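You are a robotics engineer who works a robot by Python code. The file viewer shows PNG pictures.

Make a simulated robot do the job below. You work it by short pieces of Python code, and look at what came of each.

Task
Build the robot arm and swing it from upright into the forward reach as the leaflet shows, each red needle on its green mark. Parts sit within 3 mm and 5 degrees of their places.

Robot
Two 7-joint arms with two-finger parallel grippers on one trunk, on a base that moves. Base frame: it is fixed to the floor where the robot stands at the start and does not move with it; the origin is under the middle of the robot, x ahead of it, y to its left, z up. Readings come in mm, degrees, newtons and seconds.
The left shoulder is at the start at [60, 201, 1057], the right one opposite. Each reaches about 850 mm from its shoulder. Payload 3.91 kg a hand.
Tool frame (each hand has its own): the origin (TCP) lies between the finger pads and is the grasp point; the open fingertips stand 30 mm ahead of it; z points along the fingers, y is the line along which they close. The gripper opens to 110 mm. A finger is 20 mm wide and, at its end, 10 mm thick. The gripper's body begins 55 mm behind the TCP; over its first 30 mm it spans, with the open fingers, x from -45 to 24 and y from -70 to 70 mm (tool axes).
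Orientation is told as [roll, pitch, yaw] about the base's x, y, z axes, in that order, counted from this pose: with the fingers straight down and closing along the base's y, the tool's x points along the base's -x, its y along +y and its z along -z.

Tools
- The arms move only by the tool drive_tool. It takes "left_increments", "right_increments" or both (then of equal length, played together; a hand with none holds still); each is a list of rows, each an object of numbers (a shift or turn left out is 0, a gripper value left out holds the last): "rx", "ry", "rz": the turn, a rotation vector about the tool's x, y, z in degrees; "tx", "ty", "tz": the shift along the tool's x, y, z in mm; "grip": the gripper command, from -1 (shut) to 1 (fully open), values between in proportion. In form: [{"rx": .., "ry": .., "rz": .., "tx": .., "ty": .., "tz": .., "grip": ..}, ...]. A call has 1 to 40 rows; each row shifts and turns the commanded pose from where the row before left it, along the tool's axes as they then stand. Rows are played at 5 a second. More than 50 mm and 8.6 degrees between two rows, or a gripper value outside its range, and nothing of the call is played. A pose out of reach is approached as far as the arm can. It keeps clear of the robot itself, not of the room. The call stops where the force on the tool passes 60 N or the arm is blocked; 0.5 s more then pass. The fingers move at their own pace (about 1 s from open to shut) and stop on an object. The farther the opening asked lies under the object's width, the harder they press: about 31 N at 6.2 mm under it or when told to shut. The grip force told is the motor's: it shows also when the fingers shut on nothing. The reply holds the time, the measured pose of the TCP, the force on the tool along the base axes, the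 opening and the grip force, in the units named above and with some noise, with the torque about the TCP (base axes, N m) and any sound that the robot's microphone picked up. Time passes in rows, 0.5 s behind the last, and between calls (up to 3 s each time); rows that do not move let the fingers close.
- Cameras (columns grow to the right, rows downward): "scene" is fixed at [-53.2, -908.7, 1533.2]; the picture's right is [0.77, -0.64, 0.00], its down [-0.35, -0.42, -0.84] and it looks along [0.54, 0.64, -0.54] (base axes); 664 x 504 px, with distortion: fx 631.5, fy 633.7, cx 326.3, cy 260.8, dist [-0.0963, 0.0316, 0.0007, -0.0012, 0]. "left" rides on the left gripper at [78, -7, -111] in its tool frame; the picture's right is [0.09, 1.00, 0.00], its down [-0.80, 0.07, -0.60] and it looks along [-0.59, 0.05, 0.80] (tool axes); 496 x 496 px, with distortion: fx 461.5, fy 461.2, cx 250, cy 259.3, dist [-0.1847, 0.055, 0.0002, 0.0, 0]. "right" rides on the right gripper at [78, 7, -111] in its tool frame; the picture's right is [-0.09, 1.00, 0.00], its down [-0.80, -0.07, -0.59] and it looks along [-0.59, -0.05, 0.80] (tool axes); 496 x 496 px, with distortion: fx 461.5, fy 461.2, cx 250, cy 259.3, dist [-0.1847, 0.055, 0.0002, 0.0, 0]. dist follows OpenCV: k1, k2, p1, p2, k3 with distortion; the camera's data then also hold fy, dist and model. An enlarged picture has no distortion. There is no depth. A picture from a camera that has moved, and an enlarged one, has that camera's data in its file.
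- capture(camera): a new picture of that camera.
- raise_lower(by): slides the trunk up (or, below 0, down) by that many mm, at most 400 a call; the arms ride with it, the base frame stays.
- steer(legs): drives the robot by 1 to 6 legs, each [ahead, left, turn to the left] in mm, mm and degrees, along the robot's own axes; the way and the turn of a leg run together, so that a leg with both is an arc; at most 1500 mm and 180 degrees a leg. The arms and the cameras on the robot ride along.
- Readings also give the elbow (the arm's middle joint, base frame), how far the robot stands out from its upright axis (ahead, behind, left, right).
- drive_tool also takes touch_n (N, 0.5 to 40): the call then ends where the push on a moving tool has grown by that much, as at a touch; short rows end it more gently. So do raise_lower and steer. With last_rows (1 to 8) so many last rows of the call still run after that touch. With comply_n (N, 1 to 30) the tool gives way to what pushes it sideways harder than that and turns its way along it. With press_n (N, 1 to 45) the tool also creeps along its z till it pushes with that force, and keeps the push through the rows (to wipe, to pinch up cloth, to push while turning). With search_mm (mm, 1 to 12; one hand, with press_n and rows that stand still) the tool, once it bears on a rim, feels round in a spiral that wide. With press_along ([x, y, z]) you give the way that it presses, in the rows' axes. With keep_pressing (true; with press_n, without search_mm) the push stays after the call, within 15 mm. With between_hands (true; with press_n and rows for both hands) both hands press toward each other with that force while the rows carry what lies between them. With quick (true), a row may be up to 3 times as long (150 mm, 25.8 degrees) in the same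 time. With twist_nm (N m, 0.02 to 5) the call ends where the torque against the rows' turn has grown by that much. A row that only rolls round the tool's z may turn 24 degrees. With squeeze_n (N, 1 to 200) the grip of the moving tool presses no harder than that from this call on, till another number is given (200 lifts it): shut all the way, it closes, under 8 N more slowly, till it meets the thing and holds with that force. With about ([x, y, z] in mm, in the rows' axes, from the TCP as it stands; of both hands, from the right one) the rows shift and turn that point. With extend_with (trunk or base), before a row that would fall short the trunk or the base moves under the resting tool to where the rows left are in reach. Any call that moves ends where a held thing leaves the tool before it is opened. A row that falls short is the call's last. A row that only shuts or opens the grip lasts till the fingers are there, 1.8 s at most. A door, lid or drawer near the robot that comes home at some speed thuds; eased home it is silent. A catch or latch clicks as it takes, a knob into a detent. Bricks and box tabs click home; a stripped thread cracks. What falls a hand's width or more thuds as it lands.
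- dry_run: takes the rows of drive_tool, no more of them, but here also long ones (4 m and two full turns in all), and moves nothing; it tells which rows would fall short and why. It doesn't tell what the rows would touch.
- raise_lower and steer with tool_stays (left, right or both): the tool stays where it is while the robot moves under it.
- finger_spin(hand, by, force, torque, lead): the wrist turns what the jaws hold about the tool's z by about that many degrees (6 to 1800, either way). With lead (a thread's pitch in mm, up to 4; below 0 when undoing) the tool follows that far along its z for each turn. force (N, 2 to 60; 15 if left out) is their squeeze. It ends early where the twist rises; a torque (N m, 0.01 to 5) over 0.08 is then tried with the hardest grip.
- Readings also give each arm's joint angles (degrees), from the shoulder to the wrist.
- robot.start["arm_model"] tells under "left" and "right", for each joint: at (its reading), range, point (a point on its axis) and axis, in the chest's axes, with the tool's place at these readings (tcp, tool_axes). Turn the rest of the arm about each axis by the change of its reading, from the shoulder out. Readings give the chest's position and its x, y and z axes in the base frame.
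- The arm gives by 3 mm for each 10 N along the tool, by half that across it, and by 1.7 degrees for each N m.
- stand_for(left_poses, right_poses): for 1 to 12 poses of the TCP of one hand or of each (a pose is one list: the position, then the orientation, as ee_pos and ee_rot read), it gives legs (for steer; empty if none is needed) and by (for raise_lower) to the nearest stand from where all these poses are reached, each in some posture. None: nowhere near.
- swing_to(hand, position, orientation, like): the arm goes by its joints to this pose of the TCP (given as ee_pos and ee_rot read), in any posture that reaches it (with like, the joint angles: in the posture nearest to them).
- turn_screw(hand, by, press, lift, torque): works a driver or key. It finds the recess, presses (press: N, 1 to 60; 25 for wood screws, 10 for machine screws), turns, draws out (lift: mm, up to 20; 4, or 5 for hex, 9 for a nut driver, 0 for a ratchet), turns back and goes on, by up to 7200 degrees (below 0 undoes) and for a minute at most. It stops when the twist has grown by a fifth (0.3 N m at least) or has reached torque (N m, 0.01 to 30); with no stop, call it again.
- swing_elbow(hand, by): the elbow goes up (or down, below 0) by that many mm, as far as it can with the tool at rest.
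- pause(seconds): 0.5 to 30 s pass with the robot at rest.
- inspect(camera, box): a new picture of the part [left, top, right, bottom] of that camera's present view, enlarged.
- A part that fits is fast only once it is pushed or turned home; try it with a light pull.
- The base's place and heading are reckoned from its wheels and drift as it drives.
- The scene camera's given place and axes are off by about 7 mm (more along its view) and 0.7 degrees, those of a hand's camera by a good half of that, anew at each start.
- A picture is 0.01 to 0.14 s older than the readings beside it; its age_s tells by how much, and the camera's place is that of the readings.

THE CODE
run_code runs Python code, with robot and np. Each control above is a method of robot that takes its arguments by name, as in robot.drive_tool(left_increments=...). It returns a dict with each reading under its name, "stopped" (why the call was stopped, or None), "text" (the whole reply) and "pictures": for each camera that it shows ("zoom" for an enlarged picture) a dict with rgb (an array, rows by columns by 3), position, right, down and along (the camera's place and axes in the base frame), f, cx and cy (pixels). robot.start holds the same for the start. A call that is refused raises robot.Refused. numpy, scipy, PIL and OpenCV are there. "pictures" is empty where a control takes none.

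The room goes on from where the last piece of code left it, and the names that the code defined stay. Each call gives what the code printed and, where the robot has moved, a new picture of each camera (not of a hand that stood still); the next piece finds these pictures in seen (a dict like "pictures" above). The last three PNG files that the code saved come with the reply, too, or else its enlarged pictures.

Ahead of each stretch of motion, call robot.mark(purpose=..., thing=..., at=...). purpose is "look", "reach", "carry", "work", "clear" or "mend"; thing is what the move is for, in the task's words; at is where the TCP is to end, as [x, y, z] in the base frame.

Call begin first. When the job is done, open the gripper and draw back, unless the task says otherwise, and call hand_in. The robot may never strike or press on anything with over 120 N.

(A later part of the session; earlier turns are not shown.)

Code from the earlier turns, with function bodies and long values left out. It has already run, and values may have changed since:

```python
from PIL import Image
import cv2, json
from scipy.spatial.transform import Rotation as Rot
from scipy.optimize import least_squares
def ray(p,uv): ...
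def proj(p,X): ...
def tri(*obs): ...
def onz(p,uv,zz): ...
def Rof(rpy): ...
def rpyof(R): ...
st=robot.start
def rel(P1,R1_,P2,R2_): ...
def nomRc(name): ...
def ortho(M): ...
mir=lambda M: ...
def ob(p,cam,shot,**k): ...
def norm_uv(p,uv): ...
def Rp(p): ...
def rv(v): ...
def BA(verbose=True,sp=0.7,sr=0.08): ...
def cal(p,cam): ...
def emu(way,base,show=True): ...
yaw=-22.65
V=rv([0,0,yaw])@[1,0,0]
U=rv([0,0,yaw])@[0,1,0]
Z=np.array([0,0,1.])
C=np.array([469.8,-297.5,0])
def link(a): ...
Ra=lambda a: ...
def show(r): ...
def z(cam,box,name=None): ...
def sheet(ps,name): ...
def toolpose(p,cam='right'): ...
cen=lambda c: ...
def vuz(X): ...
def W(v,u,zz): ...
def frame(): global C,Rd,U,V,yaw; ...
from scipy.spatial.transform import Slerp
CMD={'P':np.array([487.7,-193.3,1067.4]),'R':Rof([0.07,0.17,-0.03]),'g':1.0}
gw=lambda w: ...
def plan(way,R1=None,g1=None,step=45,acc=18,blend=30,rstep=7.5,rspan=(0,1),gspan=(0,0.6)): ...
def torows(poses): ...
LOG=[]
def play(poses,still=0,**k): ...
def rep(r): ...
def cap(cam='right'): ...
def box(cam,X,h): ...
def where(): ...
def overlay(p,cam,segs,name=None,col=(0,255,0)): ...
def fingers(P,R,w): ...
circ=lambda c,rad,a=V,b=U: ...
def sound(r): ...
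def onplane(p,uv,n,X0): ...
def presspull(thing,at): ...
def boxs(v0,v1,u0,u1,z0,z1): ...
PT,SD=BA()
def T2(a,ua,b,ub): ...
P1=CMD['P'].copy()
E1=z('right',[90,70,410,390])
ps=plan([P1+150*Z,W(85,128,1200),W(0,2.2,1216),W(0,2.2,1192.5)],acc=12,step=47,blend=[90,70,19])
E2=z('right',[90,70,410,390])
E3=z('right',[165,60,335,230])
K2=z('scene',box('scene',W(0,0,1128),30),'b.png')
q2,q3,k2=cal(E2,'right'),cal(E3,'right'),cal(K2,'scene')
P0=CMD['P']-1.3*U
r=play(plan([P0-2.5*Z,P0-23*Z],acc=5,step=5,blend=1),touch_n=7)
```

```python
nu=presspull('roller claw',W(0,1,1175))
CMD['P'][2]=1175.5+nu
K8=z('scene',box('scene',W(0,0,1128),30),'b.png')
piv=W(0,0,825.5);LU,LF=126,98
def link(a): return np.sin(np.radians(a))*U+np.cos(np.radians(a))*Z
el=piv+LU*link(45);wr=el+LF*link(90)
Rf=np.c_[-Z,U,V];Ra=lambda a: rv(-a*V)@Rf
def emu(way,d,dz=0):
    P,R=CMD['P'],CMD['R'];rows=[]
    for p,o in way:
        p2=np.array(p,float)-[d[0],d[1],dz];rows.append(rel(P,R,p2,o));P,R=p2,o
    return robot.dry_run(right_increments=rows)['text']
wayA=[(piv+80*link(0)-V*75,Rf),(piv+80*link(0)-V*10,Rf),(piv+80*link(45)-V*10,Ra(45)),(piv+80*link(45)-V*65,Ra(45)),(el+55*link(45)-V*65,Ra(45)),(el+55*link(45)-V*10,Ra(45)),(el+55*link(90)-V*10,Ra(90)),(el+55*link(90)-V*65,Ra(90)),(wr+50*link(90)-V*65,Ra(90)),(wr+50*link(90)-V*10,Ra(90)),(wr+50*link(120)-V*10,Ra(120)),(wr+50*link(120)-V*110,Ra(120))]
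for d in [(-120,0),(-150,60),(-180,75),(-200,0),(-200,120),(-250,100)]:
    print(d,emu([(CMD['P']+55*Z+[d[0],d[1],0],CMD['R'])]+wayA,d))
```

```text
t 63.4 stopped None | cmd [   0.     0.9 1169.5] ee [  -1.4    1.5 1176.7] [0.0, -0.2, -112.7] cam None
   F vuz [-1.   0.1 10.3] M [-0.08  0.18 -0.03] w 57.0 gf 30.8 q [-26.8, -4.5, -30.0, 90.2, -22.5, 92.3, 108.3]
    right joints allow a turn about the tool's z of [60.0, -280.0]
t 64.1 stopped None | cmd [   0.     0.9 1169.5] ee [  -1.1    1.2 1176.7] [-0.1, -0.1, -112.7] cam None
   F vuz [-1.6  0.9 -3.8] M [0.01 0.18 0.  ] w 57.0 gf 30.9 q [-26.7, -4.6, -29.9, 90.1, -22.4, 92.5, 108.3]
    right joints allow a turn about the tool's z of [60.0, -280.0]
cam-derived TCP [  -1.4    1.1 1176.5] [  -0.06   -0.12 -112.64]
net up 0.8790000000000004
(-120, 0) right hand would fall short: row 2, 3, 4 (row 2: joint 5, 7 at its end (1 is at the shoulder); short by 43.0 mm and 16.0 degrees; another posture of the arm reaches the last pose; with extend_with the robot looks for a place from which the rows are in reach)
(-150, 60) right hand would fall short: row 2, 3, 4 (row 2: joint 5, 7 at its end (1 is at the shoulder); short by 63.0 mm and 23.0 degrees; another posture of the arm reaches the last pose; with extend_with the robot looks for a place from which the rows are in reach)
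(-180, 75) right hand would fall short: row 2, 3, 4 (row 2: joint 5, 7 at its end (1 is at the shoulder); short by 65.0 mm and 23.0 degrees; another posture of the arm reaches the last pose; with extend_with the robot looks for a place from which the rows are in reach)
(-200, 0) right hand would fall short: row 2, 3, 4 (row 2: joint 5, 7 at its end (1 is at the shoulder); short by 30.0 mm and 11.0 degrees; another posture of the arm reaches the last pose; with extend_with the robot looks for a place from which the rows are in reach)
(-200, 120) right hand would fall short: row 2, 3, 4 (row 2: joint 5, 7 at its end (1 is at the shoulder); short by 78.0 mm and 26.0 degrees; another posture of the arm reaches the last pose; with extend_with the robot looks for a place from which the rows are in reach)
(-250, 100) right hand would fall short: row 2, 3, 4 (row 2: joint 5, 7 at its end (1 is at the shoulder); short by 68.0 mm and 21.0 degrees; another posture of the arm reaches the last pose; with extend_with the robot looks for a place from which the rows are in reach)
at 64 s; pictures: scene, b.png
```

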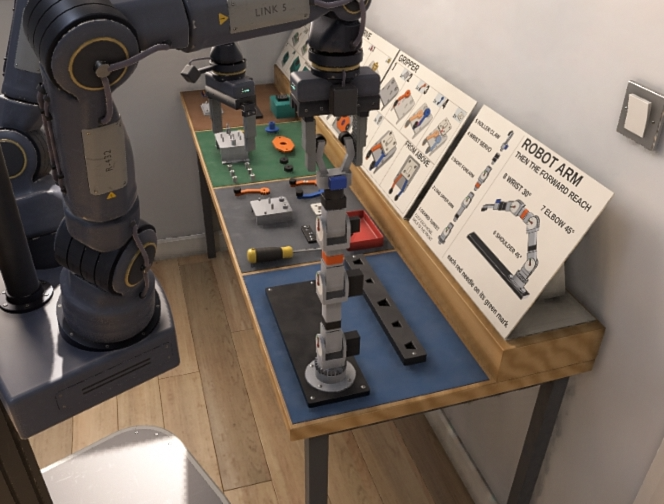

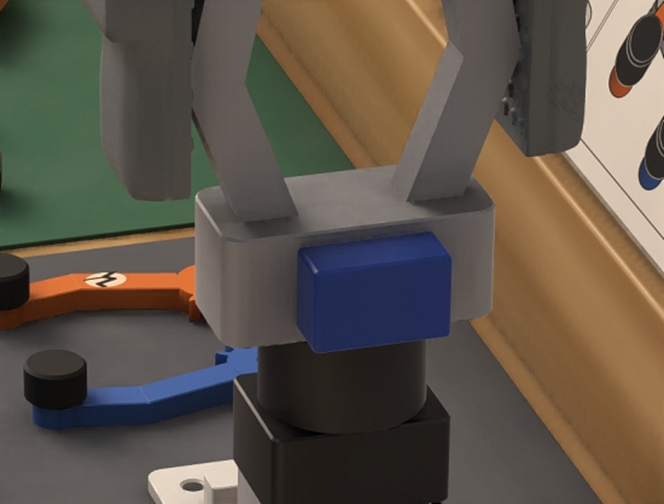

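```python
AM=st['arm_model']['right']
def fk(q,full=False):
    R=np.eye(3);t=np.zeros(3);pts=[]
    for i in range(7):
        p=np.array(AM['point'][i]);a=np.array(AM['axis'][i]);pts.append(R@p+t)
        Ri=rv(a*(q[i]-AM['at'][i]));t=t+R@(p-Ri@p);R=R@Ri
    out=R@np.array(AM['tcp'])+t,R@np.array(AM['tool_axes']).T
    return (*out,pts) if full else out
qn=np.array(LOG[-1][1]['right_joint angles']);ch=np.array(LOG[-1][1]['chest position'])
print(vuz(fk(qn)[0]+ch),rpyof(fk(qn)[1]),ch)
lo,hi=np.array(AM['range']).T
def ik(P,R,q0,w=0.02):
    def f(q):
        p,Rr=fk(q);return np.r_[p-P,Rot.from_matrix(R.T@Rr).as_rotvec(degrees=True)*3,w*(q-q0)]
    s=least_squares(f,np.clip(q0,lo+1,hi-1),bounds=(lo,hi));return s.x,np.linalg.norm(s.fun[:6])
for d in [(-150,0,0),(-180,60,0)]:
    q=np.array([0,20,-20,130,0,-50,0.])
    print(d)
    for p,R in wayA:
        q,e=ik(p-ch-d,R,q);print('  ',q.round(0),round(e,1),'elbow',fk(q,True)[2][3].round(0),'wrist',fk(q,True)[2][5].round(0))
Rd=Rof([0,0,yaw])
for d in [(-120,0),(-150,0),(-180,60),(-200,0)]:
    s0=(CMD['P']+55*Z+[d[0],d[1],0],CMD['R'])
    print(d,emu([s0,(W(-120,0,1080),rv(-25*U)@Rd)]+wayA,d))
```

```text
[  -2.306    0.347 1178.624] [   0.139   -0.038 -112.705] [ 122.2   58.4 1056.6]
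(-150, 0, 0)
   [   8.   62.  -18.  137.    7. -114.   -0.] 0.0 elbow [ 354. -294.  135.] wrist [ 239. -245. -151.]
   [  7.  58. -20. 127.   5. -99.  -1.] 0.0 elbow [ 342. -297.  157.] wrist [ 299. -270. -151.]
   [ -9.  69. -26. 122.  22. -97. -38.] 0.0 elbow [ 369. -198.  133.] wrist [ 321. -218. -175.]
   [ -10.   72.  -22.  130.   26. -107.  -35.] 0.0 elbow [ 374. -187.  119.] wrist [ 270. -197. -175.]
   [-21.  58. -14. 131.  36. -97. -49.] 0.0 elbow [ 324. -165.  206.] wrist [ 297. -131. -103.]
   [-18.  56. -18. 123.  30. -88. -52.] 0.0 elbow [ 326. -182.  207.] wrist [ 348. -152. -103.]
   [-27.  68. -27. 118.  38. -85. -86.] 0.0 elbow [ 337. -108.  168.] wrist [ 354. -137. -142.]
   [-31.  70. -23. 126.  44. -92. -83.] 0.0 elbow [329. -88. 168.] wrist [ 304. -116. -142.]
   [-37.  71. -16. 113.  53. -88. -96.] 0.0 elbow [314. -57. 168.] wrist [ 340.  -30. -142.]
   [-33.  71. -20. 106.  48. -81. -99.] 0.0 elbow [328. -77. 163.] wrist [ 390.  -51. -142.]
   [ -36.   77.  -26.  105.   51.  -78. -122.] 0.0 elbow [324. -44. 138.] wrist [ 388.  -58. -167.]
   [ -45.   78.  -18.  117.   61.  -89. -118.] 0.0 elbow [293.  -6. 145.] wrist [ 296.  -19. -167.]
(-180, 60, 0)
   [  15.   56.  -22.  129.   -3. -102.   -1.] 0.0 elbow [ 329. -333.  154.] wrist [ 269. -305. -151.]
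   [ 14.  55. -22. 118.  -3. -90.  -0.] 0.0 elbow [ 326. -331.  161.] wrist [ 329. -330. -151.]
   [ -2.  66. -30. 115.  12. -90. -37.] 0.0 elbow [ 366. -239.  135.] wrist [ 351. -278. -175.]
   [  -3.   67.  -29.  125.   14. -100.  -36.] 0.0 elbow [ 370. -232.  129.] wrist [ 300. -257. -175.]
   [-15.  55. -23. 127.  24. -90. -47.] 0.0 elbow [ 324. -199.  209.] wrist [ 327. -191. -103.]
   [-13.  55. -25. 118.  21. -81. -48.] 0.0 elbow [ 327. -211.  205.] wrist [ 378. -212. -103.]
   [-22.  68. -35. 114.  29. -79. -82.] 0.0 elbow [ 348. -133.  161.] wrist [ 384. -197. -142.]
   [-26.  68. -33. 123.  33. -87. -79.] 0.0 elbow [ 342. -116.  164.] wrist [ 334. -176. -142.]
   [-33.  70. -25. 113.  45. -82. -91.] 0.0 elbow [326. -79. 167.] wrist [ 370.  -90. -142.]
   [-28.  70. -28. 104.  41. -75. -94.] 0.0 elbow [339. -98. 159.] wrist [ 420. -111. -142.]
   [ -32.   78.  -35.  103.   44.  -72. -116.] 0.0 elbow [338. -61. 129.] wrist [ 418. -118. -167.]
   [ -41.   78.  -28.  117.   53.  -83. -111.] 0.0 elbow [309. -22. 139.] wrist [ 326.  -79. -167.]
(-120, 0) right hand would fall short: row 3, 4, 5, 6 (row 3: joint 4, 5 at its end (1 is at the shoulder); short by 64.0 mm and 23.0 degrees; another posture of the arm reaches the last pose; with extend_with the robot looks for a place from which the rows are in reach)
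(-150, 0) right hand would fall short: row 3, 4, 5 (row 3: joint 5 at its end (1 is at the shoulder); short by 58.0 mm and 21.0 degrees; another posture of the arm reaches the last pose; with extend_with the robot looks for a place from which the rows are in reach)
(-180, 60) right hand would fall short: row 3, 4, 5, 6, 7, 8, 9, 10, 11 (row 3: joint 5 at its end (1 is at the shoulder); short by 58.0 mm and 21.0 degrees; another posture of the arm reaches the last pose; with extend_with the robot looks for a place from which the rows are in reach)
(-200, 0) right hand would fall short: row 14 (row 14: the arm would meet the other arm; short by 10.0 mm and 0.0 degrees; another posture of the arm reaches the last pose; with extend_with the robot looks for a place from which the rows are in reach)
at 64 s; pictures: scene
```

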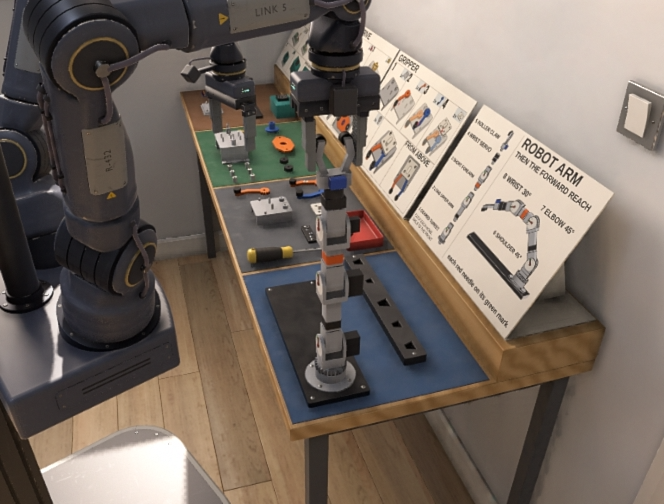

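```python
def wayset(l1=62):
    return [(piv+l1*link(0)-V*68,Rf),(piv+l1*link(0)-V*12,Rf),(piv+l1*link(45)-V*12,Ra(45)),(piv+l1*link(45)-V*65,Ra(45)),(el+54*link(45)-V*65,Ra(45)),(el+54*link(45)-V*12,Ra(45)),(el+54*link(90)-V*12,Ra(90)),(el+54*link(90)-V*65,Ra(90)),(wr+50*link(90)-V*65,Ra(90)),(wr+50*link(90)-V*12,Ra(90)),(wr+50*link(120)-V*12,Ra(120)),(wr+50*link(120)-V*110,Ra(120))]
wayA=wayset(80)
for d in [(-130,60,0),(-130,120,0),(-160,100,0),(-190,60,0)]:
    d=np.array(d,float)
    qa,_=ik(CMD['P']+62*Z-ch,CMD['R'],qn)
    qb,e=ik(wayA[0][0]-ch-d,Rf,np.array([0,20,-20,130,0,-50,0.]))
    path=[fk(qa+(qb-qa)*t) for t in np.linspace(0,1,18)[1:-1]];path=[(p+ch+d,R) for p,R in path]
    print(d,qb.round(0),e);print(np.array([vuz(p) for p,R in path[::2]]).round(0).T)
    print(emu([(CMD['P']+62*Z+d,CMD['R'])]+path+wayA,d))
```

```text
[-130.   60.    0.] [  20.   57.  -23.  135.   -9. -111.   -1.] 0.018367168543098684
[[-103.  -33.   19.   51.   62.   54.   27.  -15.]
 [  26.   57.   78.   86.   83.   70.   49.   24.]
 [1207. 1141. 1075. 1013.  961.  922.  899.  893.]]
every row is in reach
[-130.  120.    0.] [  27.   52.  -27.  129.  -19. -104.    2.] 0.016616237238984245
[[-126.  -54.    2.   39.   54.   49.   25.  -15.]
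 [  74.   89.   93.   88.   78.   62.   42.   21.]
 [1208. 1147. 1085. 1027.  976.  936.  910.  900.]]
every row is in reach
[-160.  100.    0.] [  22.   53.  -25.  128.  -12. -101.    1.] 0.015517399868992001
[[-146.  -76.  -20.   18.   36.   36.   17.  -19.]
 [  47.   71.   85.   88.   82.   68.   48.   24.]
 [1209. 1150. 1090. 1033.  983.  943.  916.  904.]]
every row is in reach
[-190.   60.    0.] [ 14.  56. -22. 127.  -3. -99.  -1.] 0.014788882565261924
[[-160.  -91.  -37.    1.   21.   24.    9.  -22.]
 [   5.   42.   69.   84.   86.   75.   54.   27.]
 [1210. 1152. 1094. 1038.  989.  949.  921.  906.]]
every row is in reach
at 64 s; pictures: scene
```

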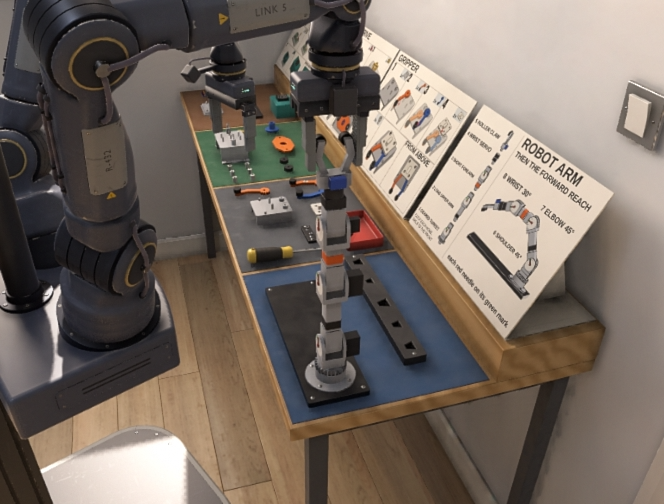

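```python
def handpts(w):
    g=lambda xs,ys,zs:[(x,y,zz) for x in xs for y in ys for zz in zs]
    pts=g((-11,11),(-w/2-16,-w/2,w/2,w/2+16),(30,0,-30,-55))+g((-45,0,24),(-70,-35,0,35,70),(-55,-85,-105))+g((60,104),(-8,22),(-102,-142))
    pts+=[(50*np.cos(a),50*np.sin(a),zz) for a in np.arange(8)*np.pi/4 for zz in(-120,-160,-205,-250)]
    return np.array(pts,float)
def clear_up(P,R,w):
    X=np.array([vuz(x) for x in P+handpts(w)@R.T]);lo_=np.array([-30,-22,740]);hi_=np.array([50,22,1198])
    return np.linalg.norm(np.maximum(0,np.maximum(lo_-X,X-hi_)),axis=1).min()
def linepath(qa,qb,org,ts):
    Pa,Pb=fk(qa)[0],fk(qb)[0];out=[];q=qa.copy()
    for t in ts:
        q0=qa+(qb-qa)*t;P=Pa+(Pb-Pa)*t
        wq=np.array([1,1,1.5,1,2,0.8,2])*.05
        q=least_squares(lambda x:np.r_[fk(x)[0]-P,wq*(x-q0)],q,bounds=(lo+3,hi-3)).x
        p,R=fk(q);out.append((p+org,R,q))
    return out
for d in [(-130,120,0),(-160,100,0),(-190,60,0)]:
    d=np.array(d,float)
    qb,e=ik(wayA[0][0]-ch-d,Rf,np.array([0,20,-20,130,0,-50,0.]))
    path=linepath(qa,qb,ch+d,np.linspace(0,1,18)[1:-1])
    print(d);print(np.array([q for p,R,q in path[::2]]).round(0));print([round(clear_up(p,R,60)) for p,R,q in path])
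    print(emu([(CMD['P']+62*Z+d,CMD['R'])]+[(p,R) for p,R,q in path]+wayA,d))
```

```text
[-130.  120.    0.]
[[-26.  -4. -28.  82. -22.  98. 101.]
 [-20.  -6. -27.  90. -21.  85.  89.]
 [-14.  -9. -26.  99. -20.  70.  76.]
 [ -7. -11. -25. 110. -20.  50.  64.]
 [  1. -13. -25. 126. -20.  17.  51.]
 [ 10.   0. -28. 140. -20. -36.  39.]
 [ 16.  20. -29. 141. -20. -66.  27.]
 [ 22.  37. -28. 137. -19. -88.  14.]]
[88, 79, 63, 51, 42, 40, 43, 49, 46, 42, 37, 33, 29, 25, 20, 15]
every row is in reach
[-160.  100.    0.]
[[-26.  -3. -28.  82. -21.  98. 101.]
 [-20.  -5. -27.  90. -20.  85.  89.]
 [-14.  -7. -26.  99. -18.  70.  76.]
 [ -8.  -9. -25. 109. -17.  50.  64.]
 [ -1. -10. -25. 123. -16.  19.  51.]
 [  7.   1. -27. 138. -16. -31.  39.]
 [ 12.  21. -27. 140. -14. -63.  26.]
 [ 17.  38. -26. 136. -13. -85.  14.]]
[102, 91, 76, 64, 56, 53, 54, 52, 47, 43, 40, 36, 31, 26, 21, 16]
every row is in reach
[-190.   60.    0.]
[[-26.  -3. -28.  82. -21.  97. 101.]
 [-20.  -5. -27.  90. -18.  84.  88.]
 [-15.  -6. -26.  98. -16.  69.  76.]
 [ -9.  -8. -25. 108. -14.  49.  63.]
 [ -3.  -8. -25. 122. -12.  20.  50.]
 [  2.   3. -26. 137.  -9. -29.  38.]
 [  6.  22. -25. 139.  -7. -61.  25.]
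 [ 10.  40. -24. 135.  -5. -83.  12.]]
[113, 103, 87, 73, 64, 60, 60, 56, 50, 45, 41, 37, 33, 27, 21, 16]
every row is in reach
at 64 s; pictures: scene
```

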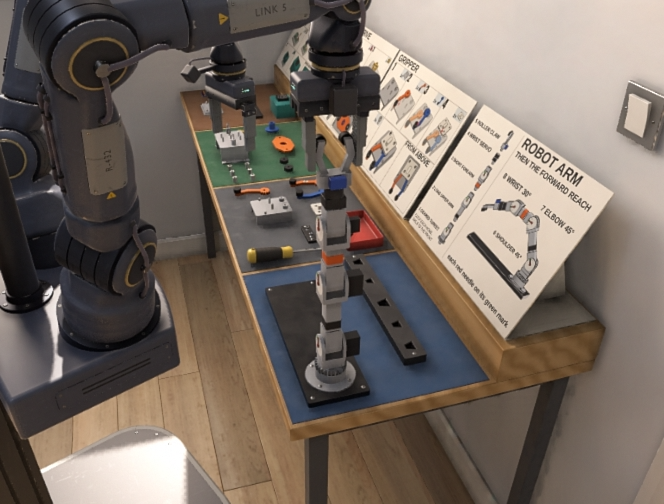

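```python
robot.mark(purpose='clear',thing='roller claw',at=(W(0,1,1240)+[-160,100,0]).round().tolist())
Pc=CMD['P']-1*Z
ps=[(Pc,CMD['R'],gw(76))]*2+[(Pc+h*Z,CMD['R'],gw(76)) for h in (6,24,48,65)]
r=play(ps)
assert r['stopped'] is None and r['right_ee_pos'][2]>1235 and r['right_grip_width']>70
r=robot.steer(legs=[[-160,100,0]]);show(r);Pn,Rn=where()
print(r['chest axes'],r['left_ee_pos'])
```

```text
t 65.9 stopped None | cmd [   0.     0.9 1240.4] ee [  -0.9   -0.9 1241.5] [0.1, -0.2, -112.6] cam None
   F vuz [-0.6 -0.  -0.8] M [0.01 0.   0.01] w 76.1 gf 0.0 q [-27.6, -3.0, -27.2, 77.5, -22.4, 104.0, 107.3]
    right joints allow a turn about the tool's z of [60.0, -280.0]
stopped: None
  clock 67.8
  right_ee_pos [307.4, -192.7, 1241.2]
  right_ee_rot [0.2, -0.3, -112.8]
  right_contact_force [-0.2, -0.2, -0.2]
  right_wrist_torque [-0.04, 0.01, -0.02]
  right_grip_width 76.1
  right_grasp_force 0.2
  right_joint angles [-27.6, -3.0, -27.2, 77.5, -22.4, 104.0, 107.4]
  right_elbow [5.7, -164.3, 1369.8]
  robot x, y, heading [-43.3, 163.0, -0.2]
  chest position [-38.4, 160.7, 1056.5]
cam-derived TCP [-187.1   32.  1241.5] [   0.21   -0.07 -112.77]
[[1.0, -0.002, -0.0012], [0.002, 1.0, 0.0006], [0.0012, -0.0006, 1.0]] [400.8, 227.7, 1054.4]
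at 68 s; pictures: scene, right, left
```

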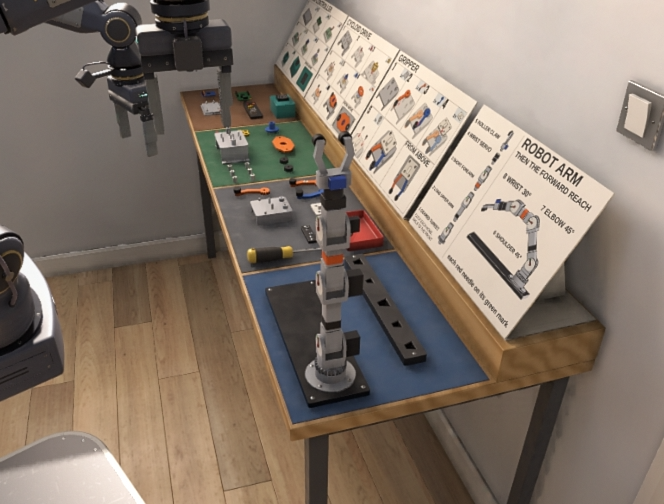

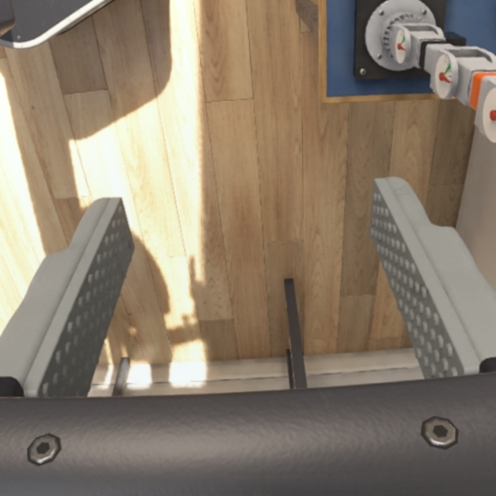

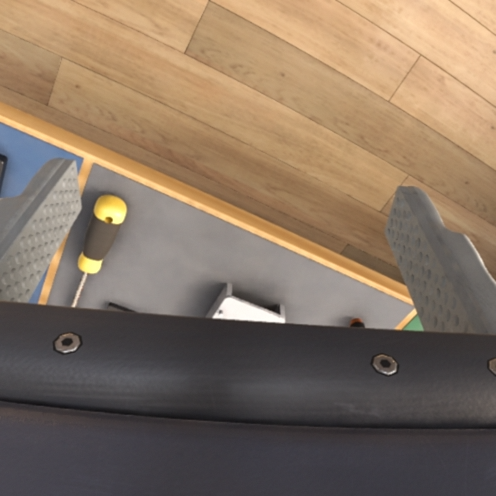

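```python
CMD['P']=(Pn+np.array(r['right_ee_pos']))/2-0.6*Z;CMD['R']=Rof([0.17,-0.18,-112.75])
qn=np.array(r['right_joint angles']);ch=np.array(r['chest position'])
D0=z('right',[346,0,496,150])
hub=lambda X:circ(X-23.3*V,3,U,Z)
overlay(D0,'right',[circ(PT[n],3) for n in('pRF','fRF','fLF')]+[hub(piv),hub(piv+LU*Z),hub(piv+(LU+LF)*Z)],'a.png')
K9=z('scene',box('scene',W(0,0,940),90))
overlay(K9,'scene',[hub(piv),hub(piv+LU*Z),hub(piv+(LU+LF)*Z)],'b.png')
print(vuz(PT['Tn'])-vuz(cen('T')),vuz(PT['Un'])-vuz(cen('U')),vuz(PT['Fn'])-vuz(cen('F')))
L1_=76
Ppre=piv+L1_*Z-80*V
org=CMD['P']-fk(qn)[0]
qb,e=ik(Ppre-org,Rf,np.array([0,20,-20,130,0,-50,0.]))
dense=linepath(qn,qb,org,np.linspace(0,1,121))
DP=np.array([p for p,R,q in dense]);DR=[R for p,R,q in dense];DR[0]=CMD['R'];DR[-1]=Rf;DP[0]=CMD['P'];DP[-1]=Ppre
cost=np.r_[0,np.cumsum([max(np.linalg.norm(DP[i+1]-DP[i])/42,np.degrees(Rot.from_matrix(DR[i].T@DR[i+1]).magnitude())/7.8) for i in range(120)])]
n=int(np.ceil(cost[-1]+2));k=np.arange(n)+.5;w=np.minimum(1,0.5*np.minimum(k,n-k));f=np.cumsum(w)/w.sum()*cost[-1]
sl=Slerp(cost,Rot.from_matrix(DR))
ps=[(np.array([np.interp(t,cost,DP[:,j]) for j in range(3)]),sl(min(t,cost[-1])).as_matrix(),gw(76-20*min(1,t/cost[-1]*3))) for t in f]
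print(n,[round(clear_up(p,R,60)) for p,R,g in ps])
print(robot.dry_run(right_increments=torows(ps+[(p,R,0) for p,R in wayset(L1_)[1:]]))['text'])
```

```text
[-23.408   0.012 -35.734] [-23.03   -0.266 -35.996] [-22.805  -0.063 -36.023]
21 [110, 102, 87, 71, 60, 58, 60, 59, 55, 53, 51, 50, 49, 47, 43, 39, 35, 31, 26, 23, 22]
every row is in reach
at 68 s; pictures: scene, a.png, b.png
```

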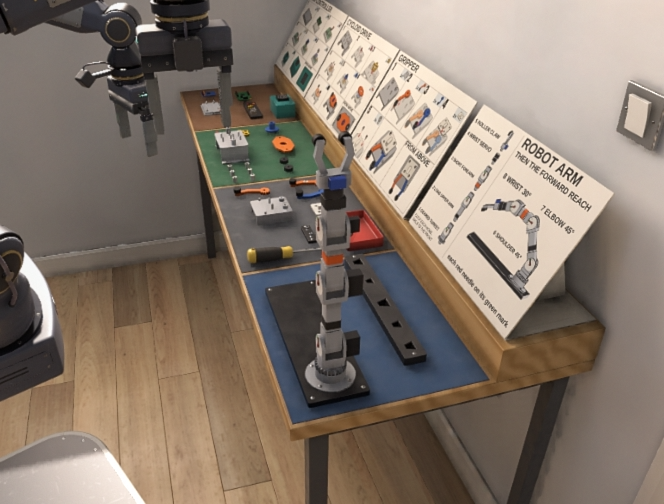

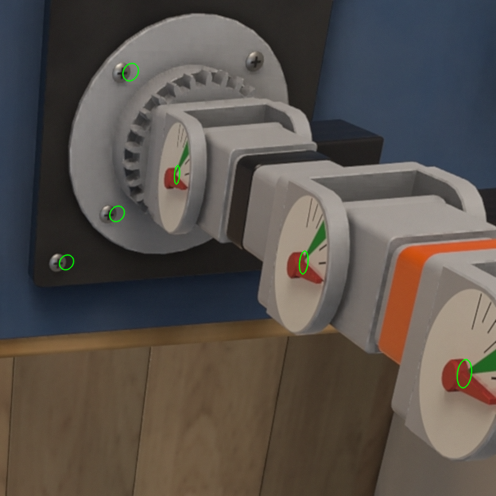

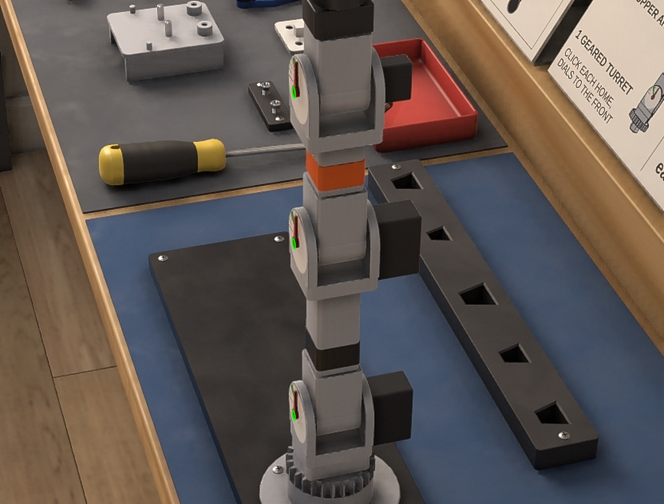

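```python
robot.mark(purpose='reach',thing='long upper arm (shoulder joint)',at=(piv+L1_*Z-15*V).round().tolist())
r=play(ps,still=1);Pn,Rn=where()
D1=z('right',[50,0,450,400])
overlay(D1,'right',[hub(piv),hub(piv+LU*Z),hub(piv+(LU+LF)*Z)],'a.png');
```

```text
t 72.9 stopped None | cmd [-80.   -0.  901.5] ee [-80.6   0.7 901.8] [-49.2, -89.8, 26.3] cam None
   F vuz [ 0.7 -0.5  0.3] M [0.01 0.03 0.01] w 57.1 gf 0.1 q [43.9, 50.1, -1.6, 129.2, -23.3, -97.5, -17.2]
    right joints allow a turn about the tool's z of [290.0, -250.0]
cam-derived TCP [-80.5  -0.7 901.5] [-45.7  -89.9   22.81]
at 73 s; pictures: scene, right, a.png
```

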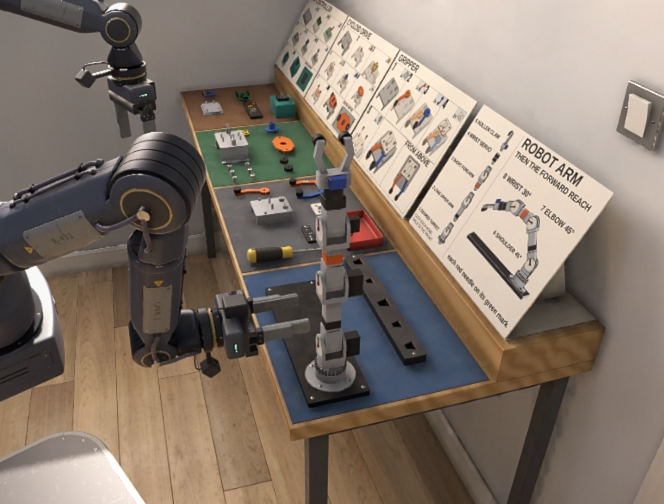

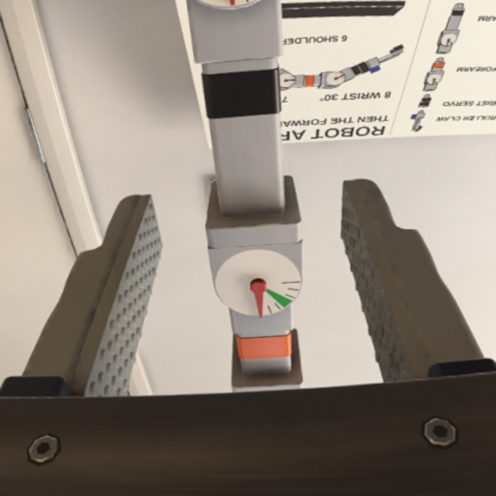

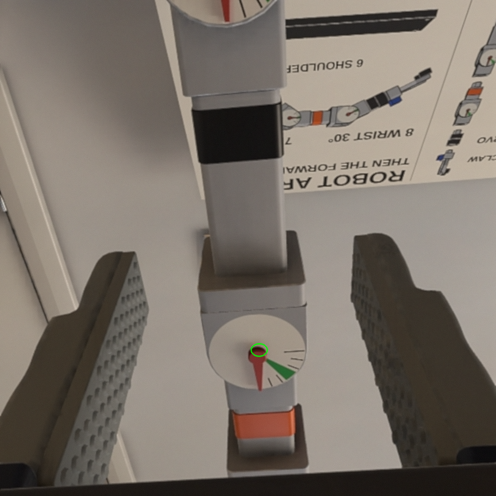

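```python
D2=z('right',[200,225,315,340]);D3=z('right',[180,0,300,120]);D4=z('right',[270,0,450,180])
sheet([D2,D3],'a.png');Image.fromarray(D4['rgb'][::-1,::-1]).resize((800,800),Image.LANCZOS).save('b.png')
def rect(p,cam,cen_,half,vplane,res=10):
    n=int(2*half*res);g=(np.arange(n)+.5)/res-half
    uu,zz=np.meshgrid(-g,-g);c=vuz(cen_)
    X=C+vplane*V+(c[1]+uu.reshape(-1,1))*U+(c[2]+zz.reshape(-1,1))*Z
    uv=proj(cal(p,cam),X).astype(np.float32).reshape(n,n,2)
    return cv2.remap(p['rgb'],uv[...,0],uv[...,1],cv2.INTER_CUBIC)
Image.fromarray(rect(D2,'right',piv+LU*Z,30,-24.5)).save('c.png')
q0=cal(D0,'right')
for n,uv in [('pRF',(57,263)),('fRF',(107,214)),('fLF',(121,72)),('fLB',(256,61))]:
    print(n,vuz(onz(q0,uv,PT[n][2]))-vuz(PT[n]))
```

```text
pRF [-3.857 -0.152  0.   ]
fRF [-3.975  0.069  0.   ]
fLF [-3.603  0.163  0.   ]
fLB [-3.345 -0.187  0.   ]
at 73 s; pictures: a.png, b.png, c.png
```

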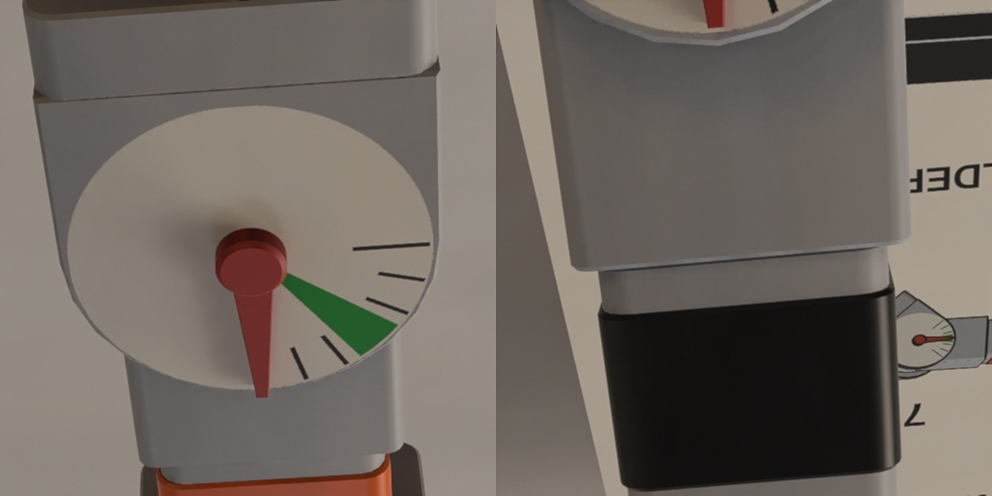

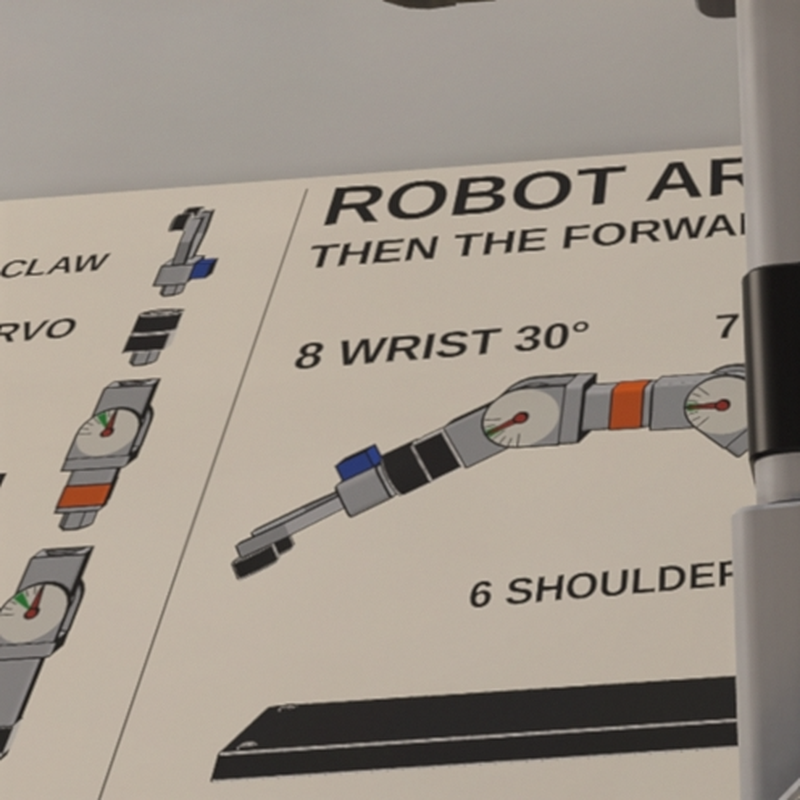

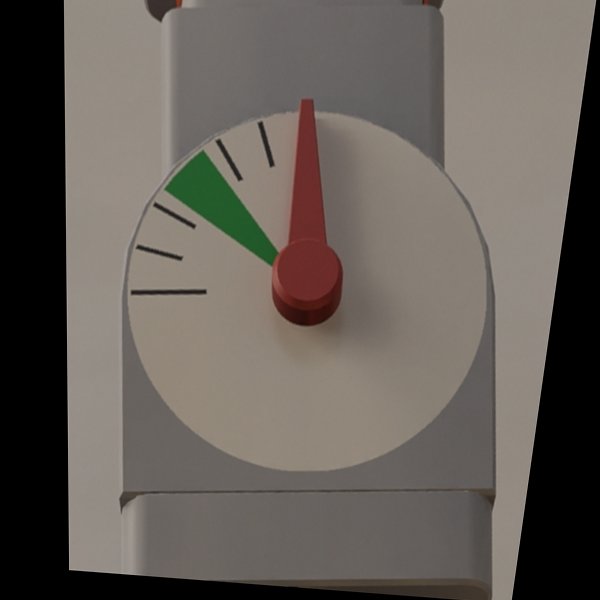

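```python
q3=cal(D3,'right');print([vuz(onplane(q3,uv,V,W(-18.2,0,0))) for uv in [(76,270),(414,240)]])
piv=W(-3.7,0,826.2)
robot.mark(purpose='reach',thing='long upper arm (shoulder joint)',at=(piv+75.3*Z-14*V).round().tolist())
ps=plan([piv+75.3*Z-14*V],acc=14,step=28)
ps+=[(ps[-1][0],ps[-1][1],-1)]
r=play(ps,still=1);Pn,Rn=where()
D5=z('right',[100,0,400,300],'a.png');z('scene',box('scene',W(0,0,900),50),'b.png');
```

```text
[array([-18.2  , -15.694, 862.238]), array([-18.2  ,  13.553, 862.029])]
t 75.3 stopped None | cmd [-17.7   0.  901.5] ee [-18.4  -0.3 902.2] [161.7, -90.0, 175.0] cam None
   F vuz [-0.9 -0.3  2.8] M [ 0.    0.12 -0.11] w 25.7 gf 30.8 q [41.2, 49.7, 0.5, 118.7, -19.2, -86.8, -15.1]
    right_mean force [-0.71, 0.06, 2.39]
    right joints allow a turn about the tool's z of [290.0, -250.0]
cam-derived TCP [-18.3  -1.9 901.4] [ 125.77  -89.86 -148.85]
at 75 s; pictures: scene, right, a.png, b.png
```

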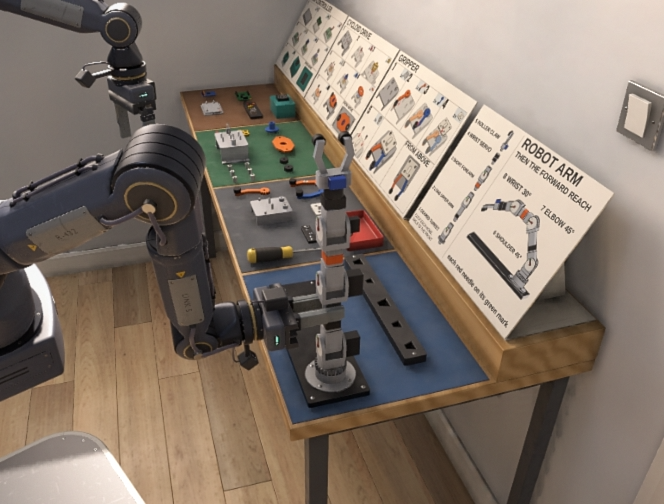

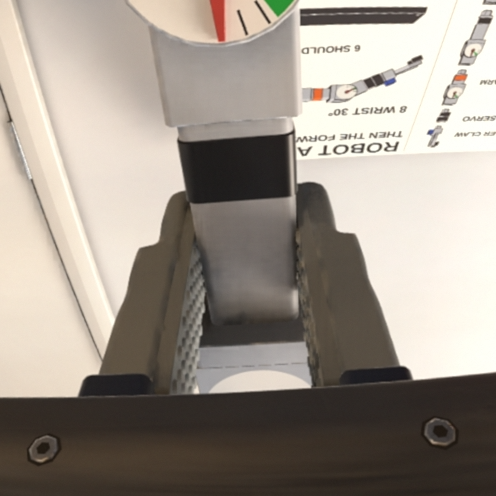

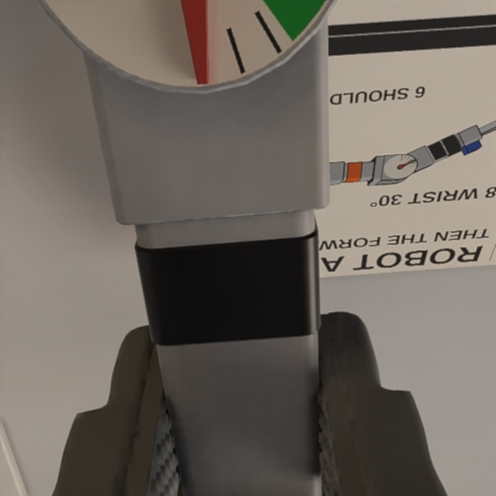

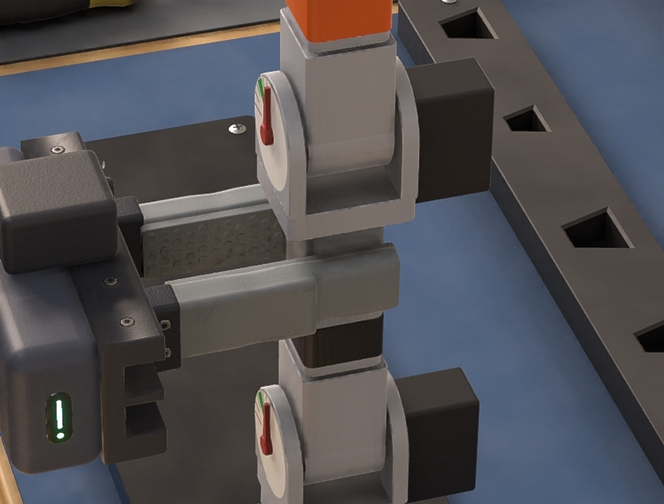

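```python
def arc(c,ang,step=5.5):
    n=int(np.ceil(abs(ang)/step+1.5)) if abs(ang)>3 else 1
    k=np.arange(n)+.5;w=np.minimum(1,0.7*np.minimum(k,n-k));f=np.cumsum(w)/w.sum()
    return [(c+rv(-ang*t*V)@(CMD['P']-c),rv(-ang*t*V)@CMD['R'],CMD['g']) for t in f]
def roll(R): x=-R[:,0];return np.degrees(np.arctan2(x@U,x[2]))
ps=arc(piv,45)
robot.mark(purpose='work',thing='shoulder joint',at=ps[-1][0].round().tolist())
r=play(ps,still=1,touch_n=30);Pn,Rn=where();print('roll',roll(Rn))
D5=z('right',[120,0,330,210],'a.png');Image.fromarray(rect(D5,'right',piv,45,-24.5,6)).save('b.png')
```

```text
t 78.2 stopped None | cmd [-17.7  53.2 879.4] ee [-18.6  51.8 880.6] [-90.1, -46.0, 66.9] cam None
   F vuz [-1.1 -2.8  3.5] M [ 0.43 -0.07 -0.26] w 25.7 gf 31.0 q [25.2, 57.0, -9.0, 117.6, -7.2, -93.3, -54.4]
    right joints allow a turn about the tool's z of [320.0, -200.0]
cam-derived TCP [-18.   51.4 880.5] [-90.08 -46.01  66.92]
roll 43.990070045402284
at 78 s; pictures: scene, right, a.png, b.png
```

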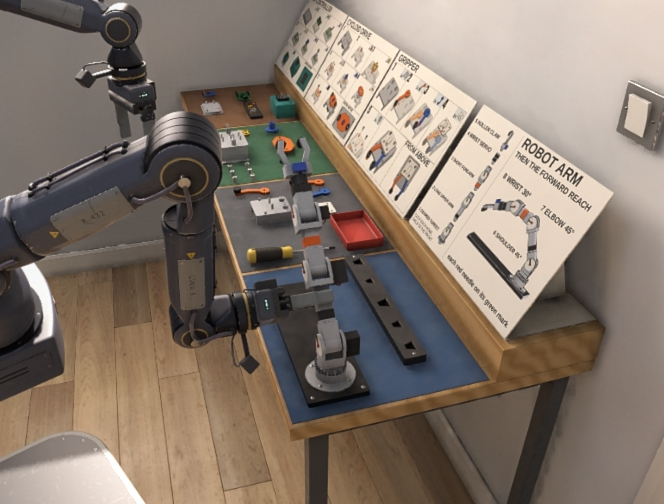

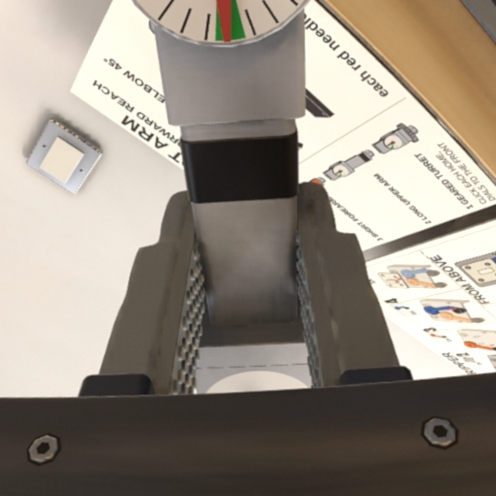

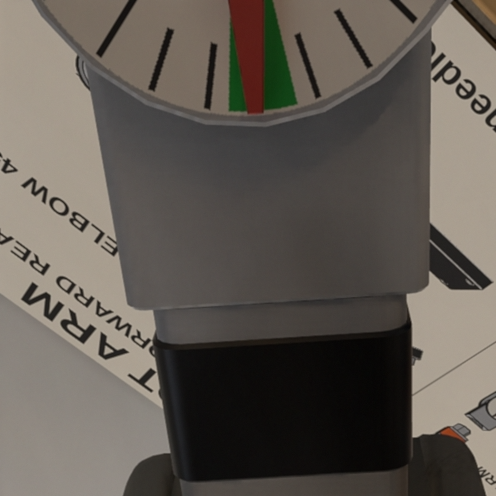

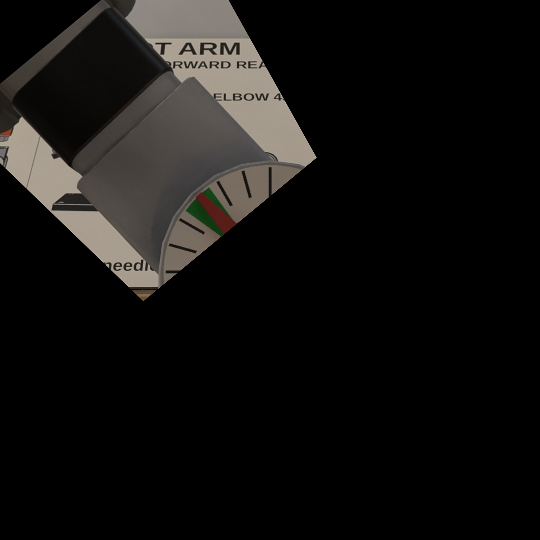

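```python
r=play(arc(piv,1.6),still=1);Pn,Rn=where();print('roll',roll(Rn))
D5=z('right',[120,0,330,210]);D6=z('right',[180,0,280,100]);sheet([D5,D6],'a.png')
```

```text
t 78.7 stopped None | cmd [-17.7  54.7 877.9] ee [-18.1  51.6 880. ] [-90.2, -44.2, 66.9] cam None
   F vuz [-1.4 -3.   2.8] M [ 0.42 -0.18 -0.21] w 25.7 gf 31.4 q [24.5, 57.4, -9.4, 117.5, -6.7, -93.5, -55.8]
    right joints allow a turn about the tool's z of [330.0, -200.0]
cam-derived TCP [-18.3  52.8 880.7] [-90.03 -44.2   66.71]
roll 45.80196752010873
at 79 s; pictures: scene, a.png
```

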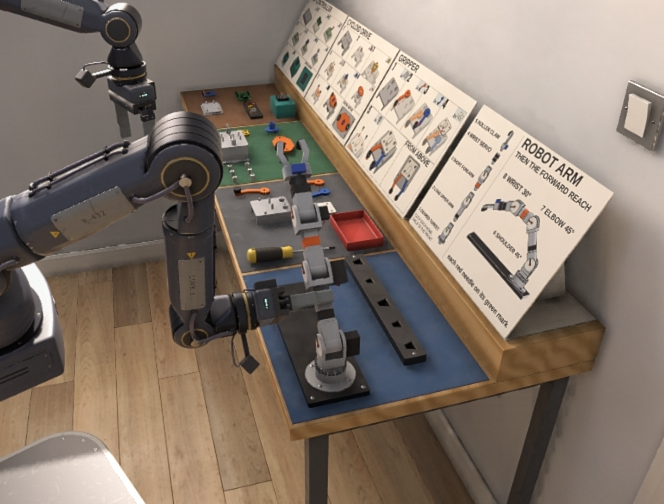

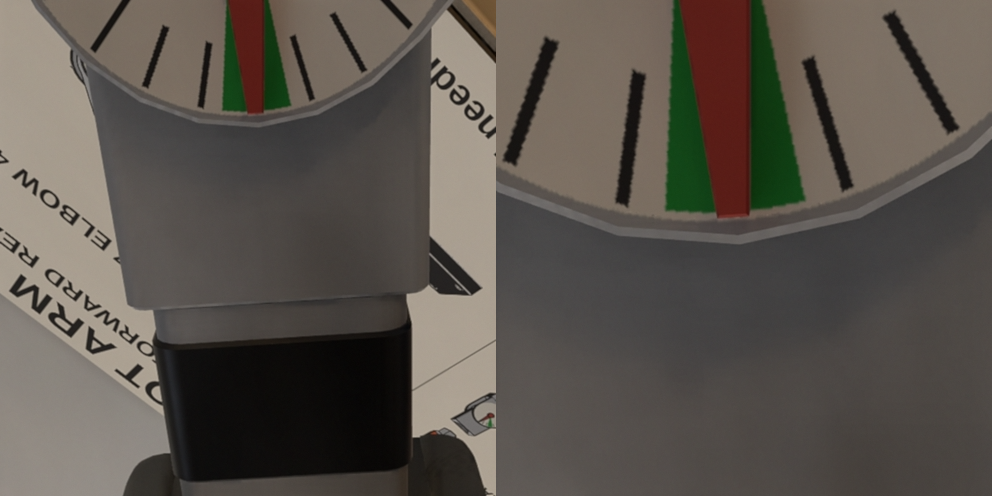

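```python
el=piv+LU*link(45)
Pr=piv+75.3*link(45)-14*V;Pg=el+53.5*link(45)-14*V
robot.mark(purpose='clear',thing='shoulder joint',at=Pr.round().tolist())
r=play([(CMD['P'],CMD['R'],gw(64))])
robot.mark(purpose='reach',thing='short forearm (elbow joint)',at=Pg.round().tolist())
assert r['right_grip_width']>58
r=play(plan([Pg],Ra(45),acc=14,step=35),still=1);Pn,Rn=where();print('roll',roll(Rn))
D5=z('right',[110,0,370,260],'a.png');Image.fromarray(rect(D5,'right',el,30,-24.5,10)).save('b.png')
```

```text
t 80.5 stopped None | cmd [-17.7  54.7 877.9] ee [-17.9  51.7 880. ] [-90.1, -44.4, 66.8] cam None
   F vuz [ 0.7 -0.9 -0.3] M [ 0.   -0.01  0.  ] w 64.1 gf 0.1 q [24.6, 57.4, -9.4, 117.5, -6.7, -93.5, -55.7]
    right_mean force [-0.47, -0.55, 0.09]
    right joints allow a turn about the tool's z of [330.0, -200.0]
t 82.2 stopped None | cmd [-17.7 126.9 953.1] ee [-17.2 127.3 953.9] [-89.8, -45.0, 66.9] cam None
   F vuz [ 0.  -0.6 -0.5] M [-0.01 -0.    0.02] w 64.1 gf 0.1 q [13.7, 47.2, -2.3, 122.8, 6.4, -87.4, -62.9]
    right joints allow a turn about the tool's z of [330.0, -210.0]
cam-derived TCP [-18.5 126.6 953. ] [-89.68 -45.05  66.89]
roll 44.95305587380739
at 82 s; pictures: scene, right, a.png, b.png
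```

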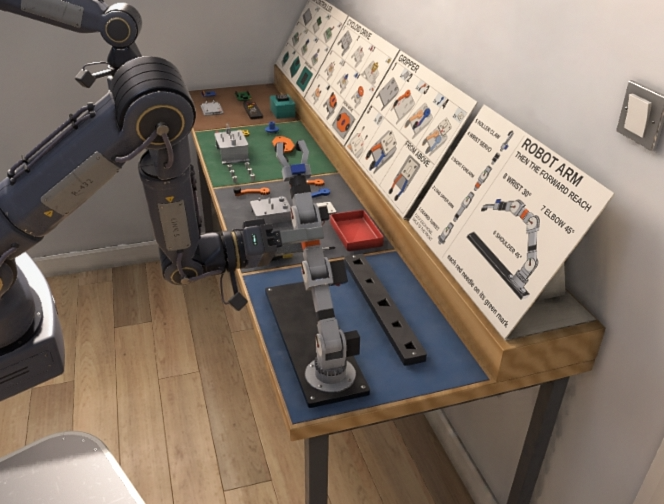

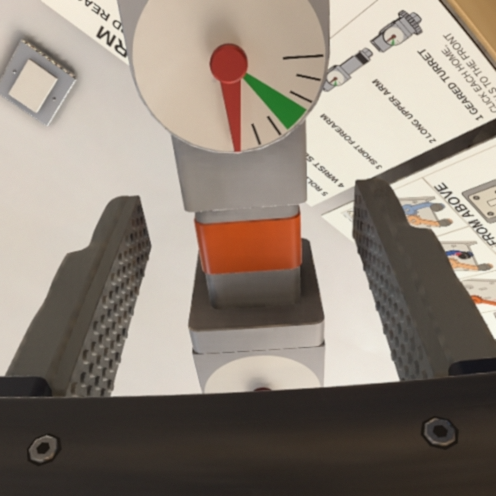

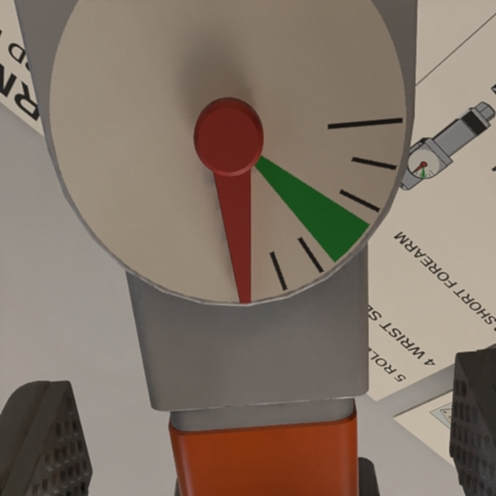

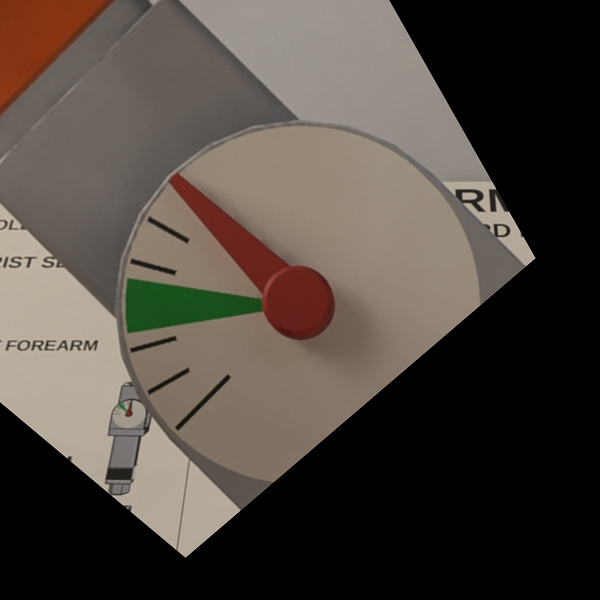

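```python
r=play([(CMD['P'],CMD['R'],-1)])
assert 23<r['right_grip_width']<30 and np.linalg.norm(r['right_contact_force'])<10
el=el-0.3*Z
ps=arc(el,46.0,step=6.5)
robot.mark(purpose='work',thing='elbow joint',at=ps[-1][0].round().tolist())
r=play(ps,still=1,touch_n=30);Pn,Rn=where();print('roll',roll(Rn))
D5=z('right',[110,0,370,260],'a.png');Image.fromarray(rect(D5,'right',el,30,-24.5,10)).save('b.png')
```

```text
t 83.4 stopped None | cmd [-17.7 126.9 953.1] ee [-17.1 127.9 954. ] [-89.9, -44.9, 67.1] cam None
   F vuz [ 1.2  2.5 -0.3] M [-0.01 -0.02  0.05] w 26.2 gf 30.5 q [13.7, 47.3, -2.4, 122.8, 6.3, -87.6, -62.9]
    right_mean force [0.13, 0.84, 0.09]
    right joints allow a turn about the tool's z of [330.0, -210.0]
t 85.8 stopped None | cmd [-17.7 142.8 914.3] ee [-18.4 143.2 915.7] [-90.2, 0.4, 67.1] cam None
   F vuz [0.8 2.2 0. ] M [0.35 0.06 0.  ] w 26.2 gf 30.7 q [2.2, 57.1, -14.8, 119.0, 12.5, -90.6, -97.8]
    right joints allow a turn about the tool's z of [360.0, -150.0]
cam-derived TCP [-19.  144.6 915.1] [-90.08   0.38  67.  ]
roll 90.38068641793771
at 86 s; pictures: scene, right, a.png, b.png
```

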